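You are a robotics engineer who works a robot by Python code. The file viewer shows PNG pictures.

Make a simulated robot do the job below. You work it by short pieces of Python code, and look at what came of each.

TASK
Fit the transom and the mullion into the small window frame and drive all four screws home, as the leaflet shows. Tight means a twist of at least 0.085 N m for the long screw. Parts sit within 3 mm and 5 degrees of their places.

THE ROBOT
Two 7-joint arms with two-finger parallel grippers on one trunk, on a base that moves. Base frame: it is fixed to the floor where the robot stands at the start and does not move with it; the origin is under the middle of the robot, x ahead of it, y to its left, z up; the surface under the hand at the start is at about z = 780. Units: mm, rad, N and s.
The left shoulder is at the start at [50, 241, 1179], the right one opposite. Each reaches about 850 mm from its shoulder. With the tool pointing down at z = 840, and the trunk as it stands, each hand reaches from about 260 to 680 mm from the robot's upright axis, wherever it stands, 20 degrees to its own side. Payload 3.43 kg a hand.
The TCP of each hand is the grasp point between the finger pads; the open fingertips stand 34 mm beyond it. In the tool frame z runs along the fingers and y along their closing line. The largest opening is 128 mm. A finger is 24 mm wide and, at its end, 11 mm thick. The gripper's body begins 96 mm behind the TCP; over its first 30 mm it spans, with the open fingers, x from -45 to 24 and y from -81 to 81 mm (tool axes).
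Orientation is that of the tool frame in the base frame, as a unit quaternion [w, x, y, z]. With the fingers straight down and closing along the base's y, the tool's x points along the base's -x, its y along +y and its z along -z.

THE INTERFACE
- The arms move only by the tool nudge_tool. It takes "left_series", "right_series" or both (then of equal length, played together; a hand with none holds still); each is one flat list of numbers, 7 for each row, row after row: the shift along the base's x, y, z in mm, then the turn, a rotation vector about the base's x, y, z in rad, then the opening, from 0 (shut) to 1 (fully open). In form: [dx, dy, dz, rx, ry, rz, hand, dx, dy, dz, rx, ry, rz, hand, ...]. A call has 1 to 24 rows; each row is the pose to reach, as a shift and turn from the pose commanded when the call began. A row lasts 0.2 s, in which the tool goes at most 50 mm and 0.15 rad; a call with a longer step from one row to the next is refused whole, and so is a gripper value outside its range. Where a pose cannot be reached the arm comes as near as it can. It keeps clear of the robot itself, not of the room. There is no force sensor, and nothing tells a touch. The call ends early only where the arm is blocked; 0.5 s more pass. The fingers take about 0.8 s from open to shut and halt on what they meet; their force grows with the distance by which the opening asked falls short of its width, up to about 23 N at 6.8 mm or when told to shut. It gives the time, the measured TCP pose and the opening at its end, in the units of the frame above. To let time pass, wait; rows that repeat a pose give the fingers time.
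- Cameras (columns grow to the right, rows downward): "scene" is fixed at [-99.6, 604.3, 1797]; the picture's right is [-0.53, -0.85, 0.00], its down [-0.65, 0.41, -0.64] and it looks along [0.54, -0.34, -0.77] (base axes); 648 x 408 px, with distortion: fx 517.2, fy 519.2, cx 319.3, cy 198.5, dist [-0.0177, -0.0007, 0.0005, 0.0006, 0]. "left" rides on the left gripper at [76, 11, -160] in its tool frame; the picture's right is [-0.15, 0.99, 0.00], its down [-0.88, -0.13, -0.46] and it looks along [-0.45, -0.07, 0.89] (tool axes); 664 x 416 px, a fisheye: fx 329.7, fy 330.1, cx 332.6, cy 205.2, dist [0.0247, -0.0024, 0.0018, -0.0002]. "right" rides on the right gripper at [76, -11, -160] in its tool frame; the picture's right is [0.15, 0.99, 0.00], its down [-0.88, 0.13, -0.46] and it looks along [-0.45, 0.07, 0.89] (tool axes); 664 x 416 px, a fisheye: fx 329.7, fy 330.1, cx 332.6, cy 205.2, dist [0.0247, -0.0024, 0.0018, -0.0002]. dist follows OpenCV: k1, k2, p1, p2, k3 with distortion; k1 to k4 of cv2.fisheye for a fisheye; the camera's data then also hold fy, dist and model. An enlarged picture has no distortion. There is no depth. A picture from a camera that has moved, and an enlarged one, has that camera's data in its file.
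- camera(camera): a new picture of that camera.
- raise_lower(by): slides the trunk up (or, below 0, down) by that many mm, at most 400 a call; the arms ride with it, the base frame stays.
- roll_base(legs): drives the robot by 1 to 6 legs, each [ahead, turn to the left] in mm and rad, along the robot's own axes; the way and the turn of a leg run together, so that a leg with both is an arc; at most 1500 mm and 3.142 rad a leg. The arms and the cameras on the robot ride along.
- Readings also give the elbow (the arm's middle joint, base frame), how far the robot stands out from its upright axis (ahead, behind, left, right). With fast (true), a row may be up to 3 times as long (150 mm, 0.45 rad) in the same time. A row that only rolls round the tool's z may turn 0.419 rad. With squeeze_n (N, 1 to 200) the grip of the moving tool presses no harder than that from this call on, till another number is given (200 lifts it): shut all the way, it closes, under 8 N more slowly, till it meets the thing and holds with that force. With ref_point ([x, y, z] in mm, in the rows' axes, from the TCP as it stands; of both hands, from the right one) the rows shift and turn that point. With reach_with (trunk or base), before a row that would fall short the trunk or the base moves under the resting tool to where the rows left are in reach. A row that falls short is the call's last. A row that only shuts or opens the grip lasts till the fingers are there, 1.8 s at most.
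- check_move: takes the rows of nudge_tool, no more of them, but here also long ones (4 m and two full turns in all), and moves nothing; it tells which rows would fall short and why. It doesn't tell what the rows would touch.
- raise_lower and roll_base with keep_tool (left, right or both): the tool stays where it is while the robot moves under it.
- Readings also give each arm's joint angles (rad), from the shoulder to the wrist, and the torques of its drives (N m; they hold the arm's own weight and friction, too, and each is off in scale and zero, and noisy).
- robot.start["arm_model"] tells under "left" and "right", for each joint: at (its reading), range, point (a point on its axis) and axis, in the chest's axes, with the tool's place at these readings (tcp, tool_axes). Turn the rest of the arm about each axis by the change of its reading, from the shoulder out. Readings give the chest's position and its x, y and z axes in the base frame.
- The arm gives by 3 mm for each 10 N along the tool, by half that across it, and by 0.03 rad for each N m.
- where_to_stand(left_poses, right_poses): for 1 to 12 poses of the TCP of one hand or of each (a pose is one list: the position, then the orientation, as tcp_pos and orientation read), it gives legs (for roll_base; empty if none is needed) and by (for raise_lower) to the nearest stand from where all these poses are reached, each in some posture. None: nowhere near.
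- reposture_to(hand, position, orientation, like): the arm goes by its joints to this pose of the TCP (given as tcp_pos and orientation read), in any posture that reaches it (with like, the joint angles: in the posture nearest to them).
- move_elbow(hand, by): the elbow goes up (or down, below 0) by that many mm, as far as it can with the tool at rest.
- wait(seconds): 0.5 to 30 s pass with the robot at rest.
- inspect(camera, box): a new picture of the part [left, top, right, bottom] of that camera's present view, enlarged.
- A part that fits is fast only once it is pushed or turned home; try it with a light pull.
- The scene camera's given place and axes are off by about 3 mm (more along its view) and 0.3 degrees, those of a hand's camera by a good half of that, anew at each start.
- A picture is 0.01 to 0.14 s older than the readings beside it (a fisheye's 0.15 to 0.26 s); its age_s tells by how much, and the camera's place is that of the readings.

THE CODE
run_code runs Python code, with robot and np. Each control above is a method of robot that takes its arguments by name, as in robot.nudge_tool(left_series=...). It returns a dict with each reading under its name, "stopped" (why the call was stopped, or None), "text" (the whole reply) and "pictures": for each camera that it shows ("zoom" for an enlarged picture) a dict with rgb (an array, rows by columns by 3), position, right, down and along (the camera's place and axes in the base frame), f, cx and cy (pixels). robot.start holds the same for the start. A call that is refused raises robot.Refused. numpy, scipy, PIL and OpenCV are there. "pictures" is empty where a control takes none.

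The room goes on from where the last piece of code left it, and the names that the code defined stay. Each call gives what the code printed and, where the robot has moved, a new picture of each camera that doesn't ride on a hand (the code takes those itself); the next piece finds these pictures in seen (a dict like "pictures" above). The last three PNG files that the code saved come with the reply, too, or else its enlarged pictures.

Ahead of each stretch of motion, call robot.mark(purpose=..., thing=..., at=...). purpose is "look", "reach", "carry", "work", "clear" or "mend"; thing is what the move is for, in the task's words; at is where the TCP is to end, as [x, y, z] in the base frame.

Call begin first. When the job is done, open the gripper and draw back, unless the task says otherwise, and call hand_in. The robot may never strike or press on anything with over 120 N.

Request:
begin()

```text
The code runs in /workdir/runs/start0.
t: 0.0
left_tcp_pos: [364.1, 414.3, 1138.1]
left_orientation: [0.0, 0.001, 1.0, 0.0]
left_finger_gap: 128.0
left_joint angles: [-0.037, 2.161, 0.243, 1.808, 2.189, -1.6, 0.33]
left_joint torques: [5.15, 7.24, 6.3, -3.15, -0.06, -0.11, -0.14]
left_elbow: [77.1, 494.4, 1357.0]
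right_tcp_pos: [303.7, -11.8, 1218.6]
right_orientation: [0.0, -0.001, 1.0, 0.0]
right_finger_gap: 127.8
right_joint angles: [2.042, 0.197, -1.154, 1.672, -1.012, 1.977, -1.45]
right_joint torques: [10.75, 1.84, 6.06, -2.44, 0.02, -0.13, 0.12]
right_elbow: [317.7, -283.1, 1325.8]
trunk travel left (down, up): [-350.0, 51.0]
robot x, y, heading: [-1.7, 0.1, 0.005]
stands out: [409.0, 280.0, 567.0, 345.0]
chest position: [-0.4, 0.7, 1179.1]
chest axes: [[1.0, 0.0, 0.0], [0.0, 1.0, 0.0], [0.0, 0.0, 1.0]]
at 0 s; pictures: scene
```

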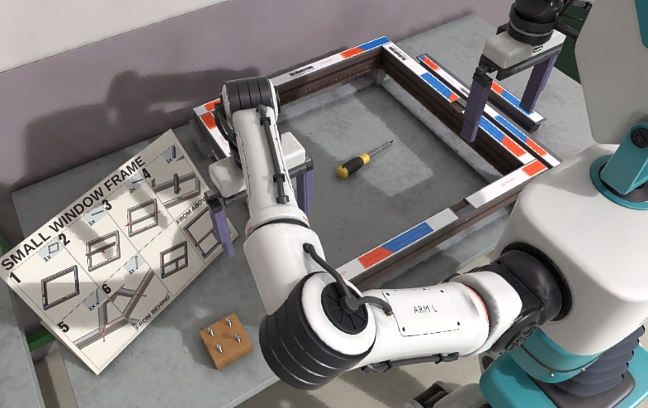

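```python
from PIL import Image
import json
print(robot.start.keys())
print(json.dumps(robot.start['arm_model'],default=str)[:3000])
def save(p,name):
    Image.fromarray(p['rgb']).save(name)
r=robot.inspect(camera='scene',box=[0,120,240,380]); save(r['pictures']['zoom'],'leaf.png'); print(r['text'])
r=robot.camera(camera='left'); save(r['pictures']['left'],'l.png'); print(r['text']); L0=r['pictures']['left']
r=robot.camera(camera='right'); save(r['pictures']['right'],'r.png'); R0=r['pictures']['right']
print({k:v for k,v in R0.items() if k!='rgb'})
```

```text
dict_keys(['stopped', 'text', 't', 'left_tcp_pos', 'left_orientation', 'left_finger_gap', 'left_joint angles', 'left_joint torques', 'left_elbow', 'right_tcp_pos', 'right_orientation', 'right_finger_gap', 'right_joint angles', 'right_joint torques', 'right_elbow', 'trunk travel left (down, up)', 'robot x, y, heading', 'stands out', 'chest position', 'chest axes', 'pictures', 'arm_model'])
{"left": {"at": [-0.03578, 2.16072, 0.24295, 1.80903, 2.18829, -1.60012, 0.32917], "range": [[-1.15192, 2.96706], [-0.40143, 2.56563], [-2.56563, 2.56563], [0.03491, 2.51327], [-2.86234, 2.86234], [-2.00713, 2.00713], [-3.00197, 3.00197]], "point": [[50.0, 176.8, 0.0], [50.0, 241.2, 0.0], [51.9, 318.4, 51.7], [75.7, 496.1, 175.6], [171.4, 480.3, 190.0], [364.2, 413.8, 196.0], [364.2, 413.8, 141.0]], "axis": [[0.0, -1.0, 0.0], [0.9994, 0.0, -0.0358], [-0.0199, -0.831, -0.5559], [0.2116, 0.5399, -0.8147], [-0.9449, 0.3261, -0.0292], [-0.3263, -0.9453, -0.0005], [-0.0001, -0.0005, 1.0]], "slides": [false, false, false, false, false, false, false], "tcp": [364.2, 413.9, -40.0], "tool_axes": [[-1.0, 0.0031, -0.0001], [0.0031, 1.0, 0.0005], [0.0001, 0.0005, -1.0]]}, "right": {"at": [2.04204, 0.19757, -1.15331, 1.67203, -1.01194, 1.97728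, -1.4495], "range": [[-1.15192, 2.96706], [-0.40143, 2.56563], [-2.56563, 2.56563], [0.03491, 2.51327], [-2.86234, 2.86234], [-2.00713, 2.00713], [-3.00197, 3.00197]], "point": [[50.0, -176.7, 0.0], [50.0, -241.1, 0.0], [131.3, -259.4, 41.4], [320.4, -284.0, 146.8], [326.9, -198.6, 194.5], [304.0, -12.7, 275.2], [304.0, -12.7, 220.2]], "axis": [[0.0, -1.0, 0.0], [0.4539, 0.0, -0.891], [0.8737, -0.1962, 0.4451], [-0.4858, -0.3975, 0.7784], [-0.1124, 0.9116, 0.3954], [-0.9925, -0.1221, -0.0007], [0.0007, 0.0, -1.0]], "slides": [false, false, false, false, false, false, false], "tcp": [304.1, -12.7, 39.2], "tool_axes": [[-1.0, -0.0011, -0.0007], [-0.0011, 1.0, 0.0], [0.0007, 0.0, -1.0]]}}
1.57 times; it has an f, cx and cy of its own
taken
{'position': array([ 228.6,  -25.9, 1378.4]), 'right': array([-1.452e-01,  9.894e-01, -3.000e-04]), 'down': array([0.8807, 0.1294, 0.4558]), 'along': array([ 0.451 ,  0.0659, -0.8901]), 'f': 329.7, 'cx': 332.6, 'cy': 205.2, 'fy': 330.1, 'dist': array([ 0.0247, -0.0024,  0.0018, -0.0002]), 'model': 'fisheye', 'age_s': 0.206}
at 0 s; pictures: leaf.png, l.png, r.png
```

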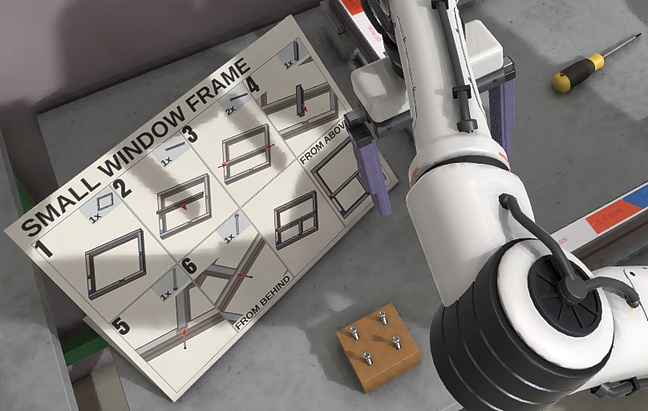

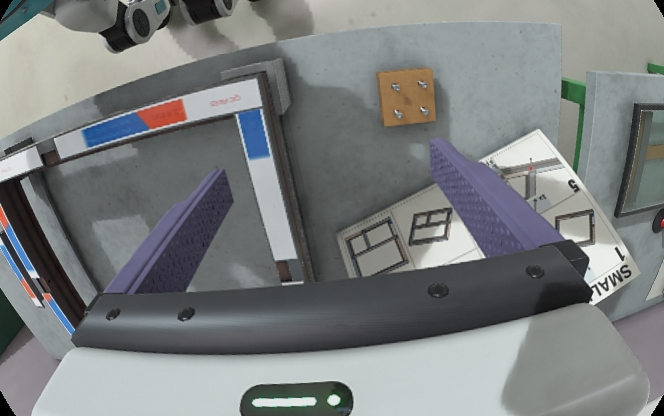

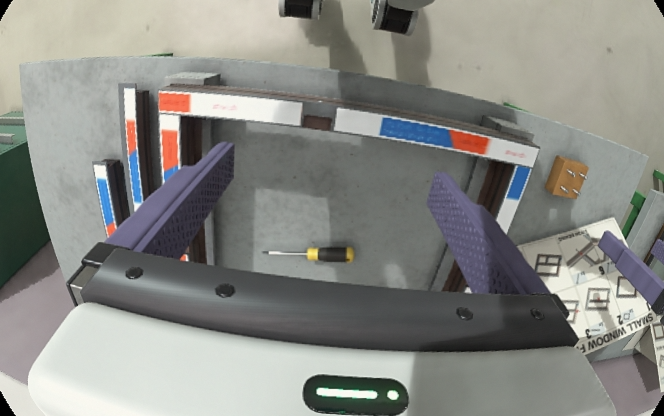

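```python
def zoom(cam,box,name):
    r=robot.inspect(camera=cam,box=box); p=r['pictures']['zoom']; save(p,name); print(r['text'], p['rgb'].shape); return p
zoom('scene',[10,215,130,330],'a.png')
zoom('scene',[100,140,220,250],'b.png')
zoom('scene',[55,250,185,375],'c.png')
```

```text
3.55 times; it has an f, cx and cy of its own (411, 648, 3)
3.73 times; it has an f, cx and cy of its own (411, 648, 3)
3.27 times; it has an f, cx and cy of its own (411, 648, 3)
at 0 s; pictures: a.png, b.png, c.png
```

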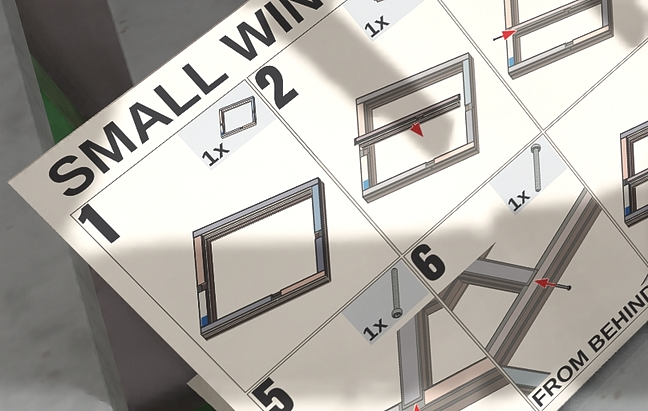

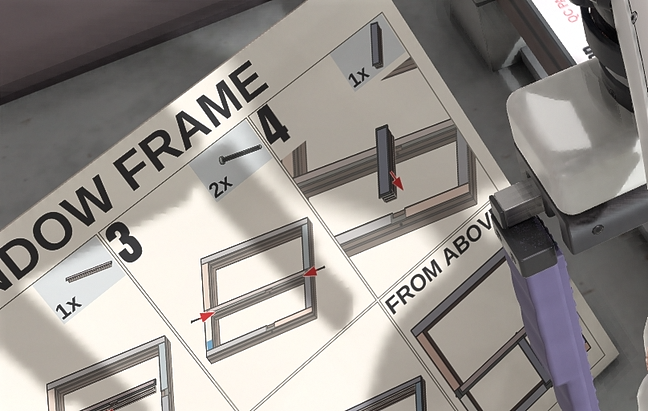

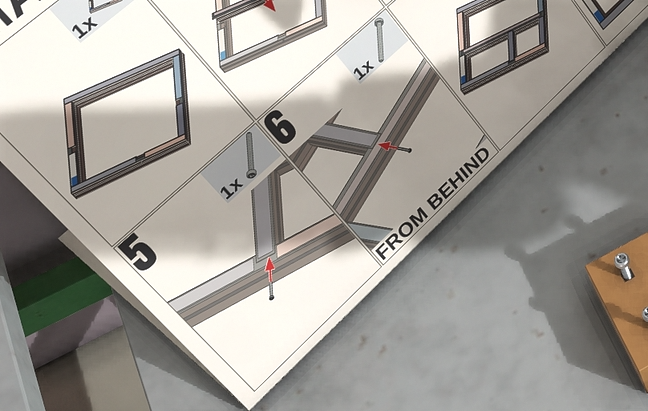

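```python
import cv2
from scipy.spatial.transform import Rotation as Rot
def basis(p): return np.array([p['right'],p['down'],p['along']],float)
def proj(p,X):
    X=np.asarray(X,float); sh=X.shape[:-1]; X=X.reshape(-1,3)
    c=(X-np.array(p['position']))@basis(p).T
    fx=p['f']; fy=p.get('fy',fx); d=p.get('dist',None)
    if d is not None and p.get('model')=='fisheye':
        rr=np.hypot(c[:,0],c[:,1]); th=np.arctan2(rr,c[:,2])
        td=th*(1+d[0]*th**2+d[1]*th**4+d[2]*th**6+d[3]*th**8)
        x=c[:,0]/np.maximum(rr,1e-9)*td; y=c[:,1]/np.maximum(rr,1e-9)*td
    else:
        x=c[:,0]/c[:,2]; y=c[:,1]/c[:,2]
        if d is not None:
            r2=x*x+y*y; k=1+d[0]*r2+d[1]*r2**2+d[4]*r2**3
            x,y=x*k+2*d[2]*x*y+d[3]*(r2+2*x*x), y*k+d[2]*(r2+2*y*y)+2*d[3]*x*y
    return np.stack([fx*x+p['cx'],fy*y+p['cy']],-1).reshape(sh+(2,))
def ray(p,uv):
    fx=p['f']; fy=p.get('fy',fx); d=p.get('dist',None)
    x=(uv[0]-p['cx'])/fx; y=(uv[1]-p['cy'])/fy
    if d is not None and p.get('model')=='fisheye':
        td=np.hypot(x,y); th=td
        for i in range(20): th=td/(1+d[0]*th**2+d[1]*th**4+d[2]*th**6+d[3]*th**8)
        v=np.array([x/max(td,1e-9)*np.sin(th),y/max(td,1e-9)*np.sin(th),np.cos(th)])
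    else:
        if d is not None:
            K=np.array([[fx,0,p['cx']],[0,fy,p['cy']],[0,0,1]])
            x,y=cv2.undistortPoints(np.array([[uv]],float),K,np.array(d,float))[0,0]
        v=np.array([x,y,1.]); v/=np.linalg.norm(v)
    w=basis(p).T@v
    return w/np.linalg.norm(w)
def onplane(p,uv,val,ax=2):
    d=ray(p,uv); o=np.array(p['position'],float); return o+d*(val-o[ax])/d[ax]
def tri(obs):
    A=np.zeros((3,3)); b=np.zeros(3)
    for p,uv in obs:
        d=ray(p,uv); M=np.eye(3)-np.outer(d,d); A+=M; b+=M@np.array(p['position'])
    X=np.linalg.solve(A,b)
    res=[np.linalg.norm(np.cross(X-np.array(p['position']),ray(p,uv))) for p,uv in obs]
    return X,np.round(res,2)
def rect(ps,origin,eu,ev,W,H):
    u,v=np.meshgrid(np.arange(W),np.arange(H))
    X=np.array(origin,float)+u[...,None]*np.array(eu,float)+v[...,None]*np.array(ev,float)
    out=np.zeros((H,W,3),np.uint8)
    for p in ps:
        uv=proj(p,X).astype(np.float32); h,w=p['rgb'].shape[:2]
        m=(uv[...,0]>=0)&(uv[...,0]<=w-1)&(uv[...,1]>=0)&(uv[...,1]<=h-1)
        im=cv2.remap(np.ascontiguousarray(p['rgb']),uv[...,0],uv[...,1],cv2.INTER_CUBIC)
        out[m]=im[m]
    return out
S0=robot.start['pictures']['scene']
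print({k:v for k,v in S0.items() if k!='rgb'})
def tiles(cam,box,w=108,h=68,ov=0.85):
    ps=[]
    for t in np.arange(box[1],box[3]-h*0.15,h*ov):
        for l in np.arange(box[0],box[2]-w*0.15,w*ov):
            W,H=(648,408) if cam=='scene' else (664,416)
            l2=min(l,W-w); t2=min(t,H-h)
            ps.append(robot.inspect(camera=cam,box=[int(l2),int(t2),int(l2+w),int(t2+h)])['pictures']['zoom'])
    return ps
ST=tiles('scene',[0,0,648,408])
print(len(ST),{k:v for k,v in ST[0].items() if k!='rgb'})
for a,b in [((170,128),(0,0)),]: pass
for uv in [(0,262),(170,128),(99,374),(240,240)]: print(onplane(S0,uv,780))
print(tri([(S0,(99,374)),(L0,(540,129))]))
im=rect(ST,[800,900,780],[0,-0.8,0],[-0.8,0,0],1650,900); Image.fromarray(im).save('top.png')
```

```text
{'position': array([ -99.6,  604.3, 1797. ]), 'right': array([-0.531 , -0.8474,  0.    ]), 'down': array([-0.6529,  0.4091, -0.6375]), 'along': array([ 0.5402, -0.3385, -0.7705]), 'f': 517.2, 'cx': 319.3, 'cy': 198.5, 'fy': 519.2, 'dist': array([-0.0177, -0.0007,  0.0005,  0.0006,  0.    ]), 'model': 'radial', 'age_s': 0.044}
49 {'position': array([ -99.6,  604.3, 1797. ]), 'right': array([-0.531 , -0.8474,  0.    ]), 'down': array([-0.6529,  0.4091, -0.6375]), 'along': array([ 0.5402, -0.3385, -0.7705]), 'f': 3031.3, 'cx': 1893.0, 'cy': 1174.6, 'age_s': 0.044}
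[847.24597925 891.03224215 780.        ]
[1064.74760693  382.71826571  780.        ]
[462.85084818 772.85654809 780.        ]
[605.40678155 386.70726163 780.        ]
(array([450.00457789, 768.73708959, 798.7629848 ]), array([2.31, 2.31]))
at 0 s; pictures: top.png
```

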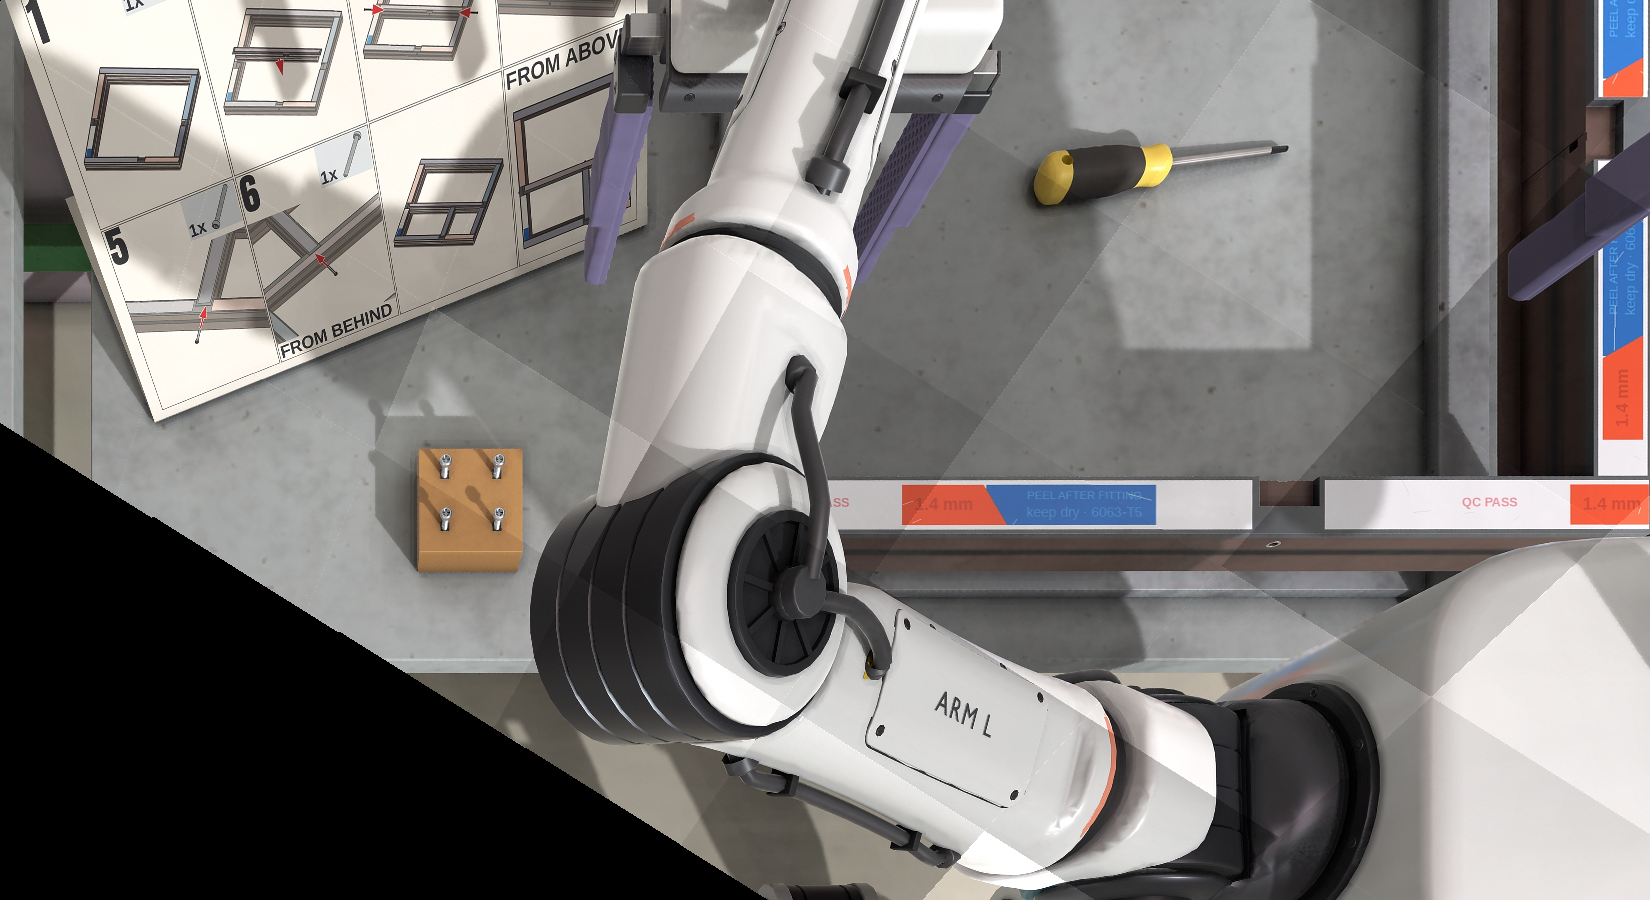

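```python
def virt(p,ps,box,s):
    l,t,r,b=box
    W=int((r-l)*s);H=int((b-t)*s)
    q=dict(position=p['position'],right=p['right'],down=p['down'],along=p['along'],f=p['f']*s,cx=(p['cx']-l)*s,cy=(p['cy']-t)*s)
    u,v=np.meshgrid(np.arange(W),np.arange(H))
    D=np.stack([(u-q['cx'])/q['f'],(v-q['cy'])/q['f'],np.ones_like(u,float)],-1)@basis(p)
    X=np.array(p['position'])+D*1000
    out=np.zeros((H,W,3),np.uint8)
    for pp in ps:
        uv=proj(pp,X).astype(np.float32); h,w=pp['rgb'].shape[:2]
        m=(uv[...,0]>=1)&(uv[...,0]<=w-2)&(uv[...,1]>=1)&(uv[...,1]<=h-2)
        im=cv2.remap(np.ascontiguousarray(pp['rgb']),uv[...,0],uv[...,1],cv2.INTER_CUBIC)
        out[m]=im[m]
    q['rgb']=out; return q
V=virt(S0,ST,[0,0,648,408],6)
# leaflet
src=np.float32([[0,262],[170,128],[240,238],[99,374]])*6
Hm=cv2.getPerspectiveTransform(src,np.float32([[50,50],[1950,50],[1950,1250],[50,1250]]))
Image.fromarray(cv2.warpPerspective(V['rgb'],Hm,(2000,1300),flags=cv2.INTER_CUBIC)).save('leaf.png')
Image.fromarray(V['rgb'][100:1300,2000:3600]).save('a.png')
Image.fromarray(V['rgb'][900:1900,1900:3500]).save('b.png')
```

```text
at 0 s; pictures: leaf.png, a.png, b.png
```

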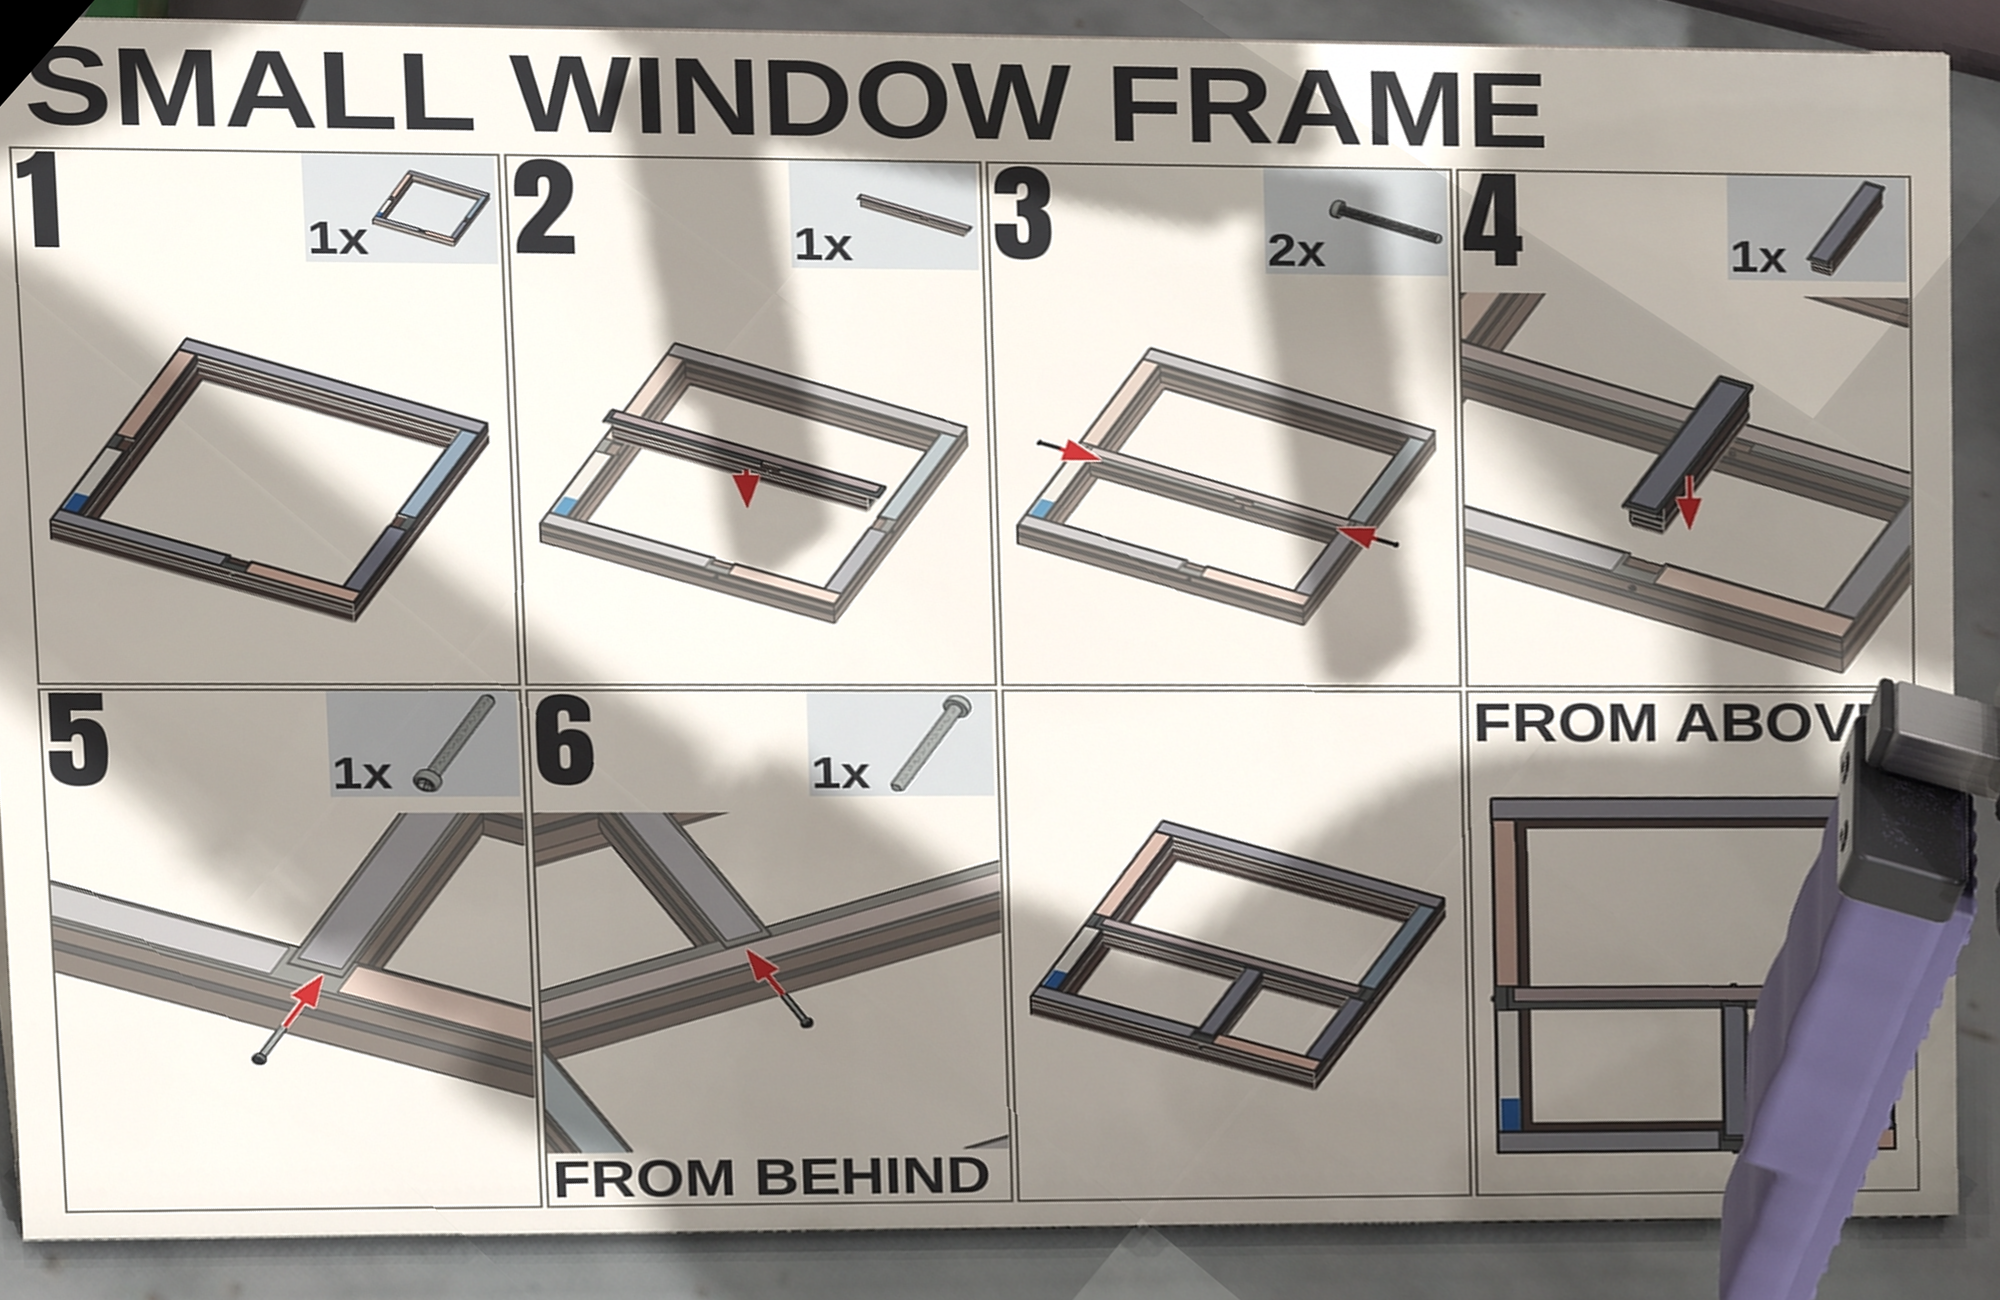

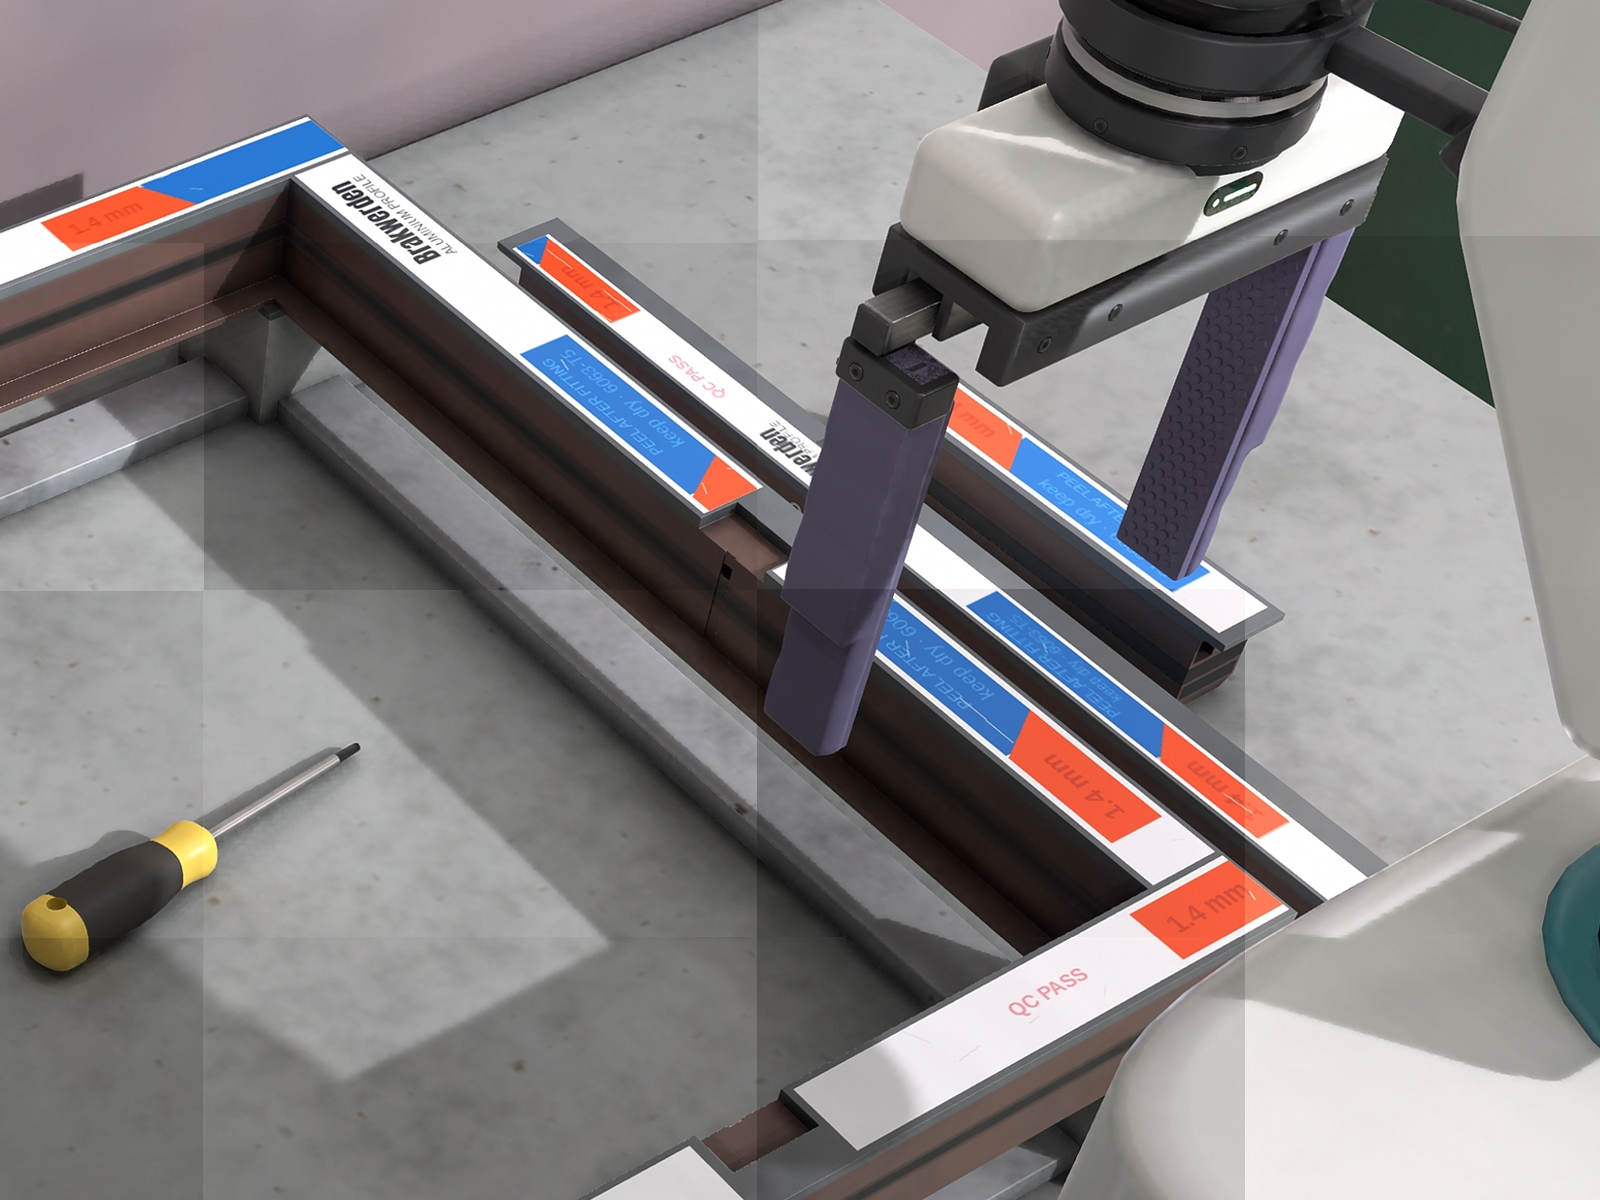

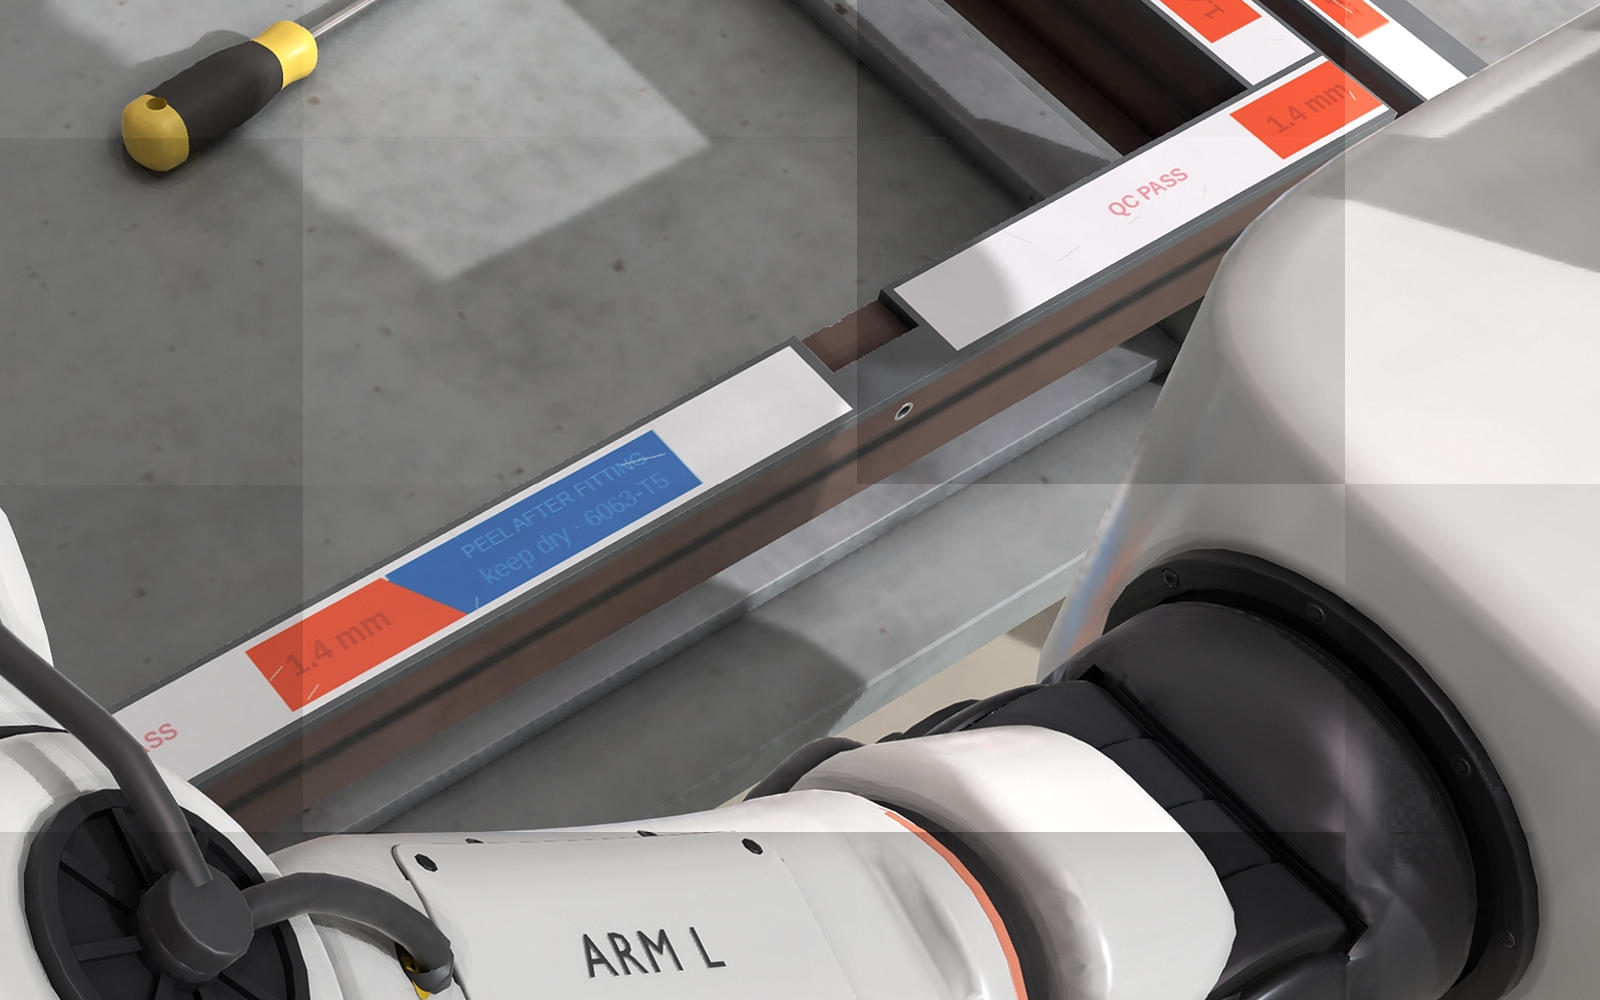

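```python
Image.fromarray(V['rgb'][1750:2300,1100:1650]).resize((1100,1100),Image.LANCZOS).save('a.png')
p=zoom('right',[70,60,250,260],'b.png'); print({k:v for k,v in p.items() if k!='rgb'})
p=zoom('left',[370,60,450,135],'c.png'); print({k:v for k,v in p.items() if k!='rgb'})
```

```text
2.43 times; it has an f, cx and cy of its own (664, 664, 3)
{'position': array([ 228.6,  -25.9, 1378.4]), 'right': array([-1.452e-01,  9.894e-01, -3.000e-04]), 'down': array([0.8807, 0.1294, 0.4558]), 'along': array([ 0.451 ,  0.0659, -0.8901]), 'f': 799.9, 'cx': 869.3, 'cy': 487.8, 'age_s': 0.206}
7.19 times; it has an f, cx and cy of its own (664, 664, 3)
{'position': array([ 288.2,  425.3, 1296.8]), 'right': array([0.149 , 0.9889, 0.0014]), 'down': array([ 0.8797, -0.1332,  0.4565]), 'along': array([ 0.4516, -0.0667, -0.8897]), 'f': 2370.3, 'cx': -274.5, 'cy': 1168.5, 'age_s': 0.162}
at 0 s; pictures: a.png, b.png, c.png
```

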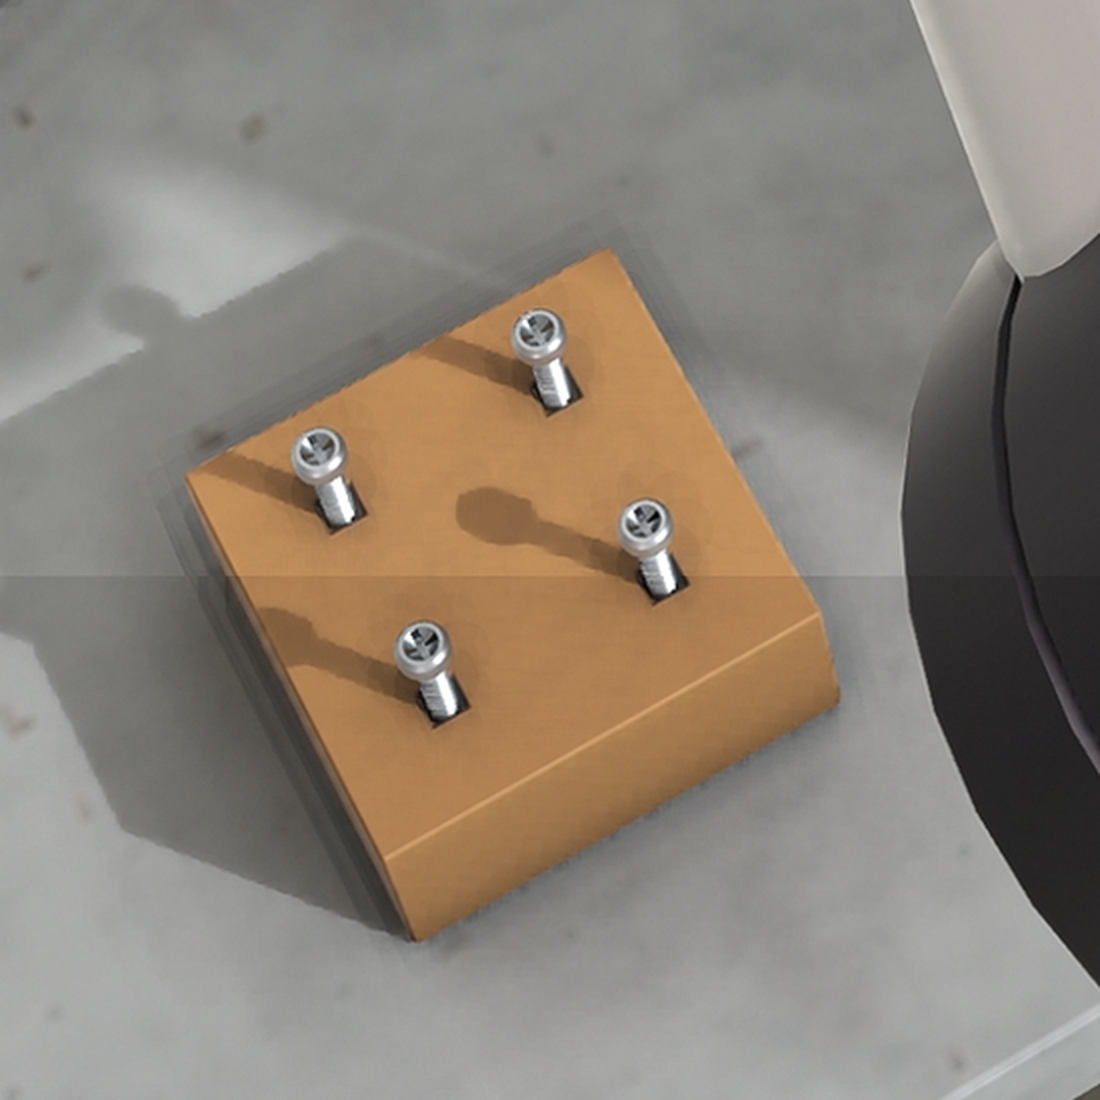

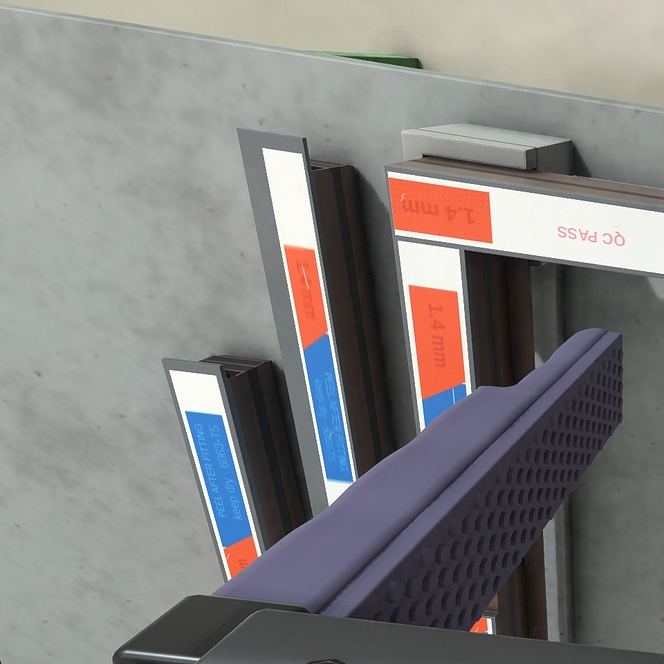

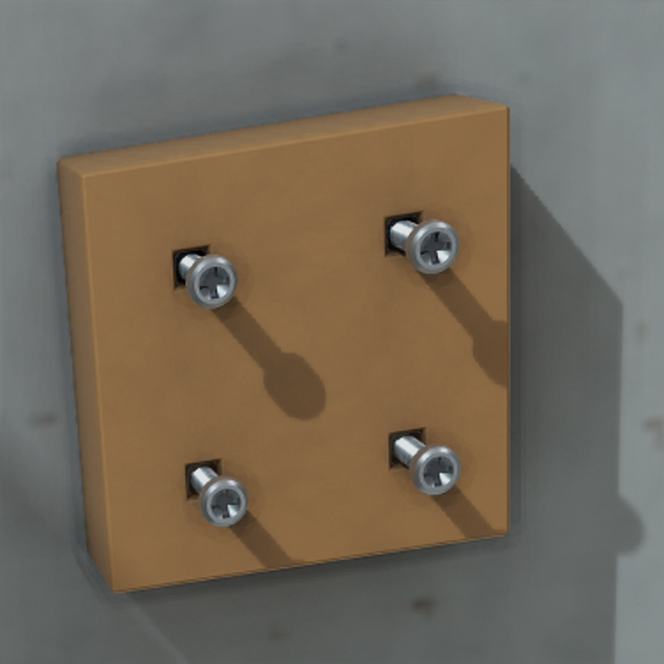

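```python
Lblock=p
RT=tiles('right',[60,40,620,310],w=100,h=100,ov=0.8)
LT=tiles('left',[0,30,480,320],w=100,h=100,ov=0.8)
print(len(RT),len(LT))
def topv(ps,z,x0,x1,y0,y1,s,name=None,grid=50):
    W=int((y1-y0)*s);H=int((x1-x0)*s)
    im=rect(ps,[x1,y1,z],[0,-1/s,0],[-1/s,0,0],W,H)
    if grid:
        for x in np.arange(np.ceil(x0/grid)*grid,x1,grid):
            v=int(round((x1-x)*s)); cv2.line(im,(0,v),(12,v),(0,255,0),1); cv2.putText(im,str(int(x)),(14,v+4),0,0.45,(0,255,0),1)
        for y in np.arange(np.ceil(y0/grid)*grid,y1,grid):
            u=int(round((y1-y)*s)); cv2.line(im,(u,0),(u,12),(0,255,0),1); cv2.putText(im,str(int(y)),(u-14,26),0,0.45,(0,255,0),1)
    if name: Image.fromarray(im).save(name)
    return im
V_=V
a=topv(RT,890,250,900,-520,420,2,'a.png')
b=topv(LT,890,250,900,-320,620,2,'b.png')
c=topv([V],890,250,950,-520,420,2,'c.png')
```

```text
28 24
at 0 s; pictures: a.png, b.png, c.png
```

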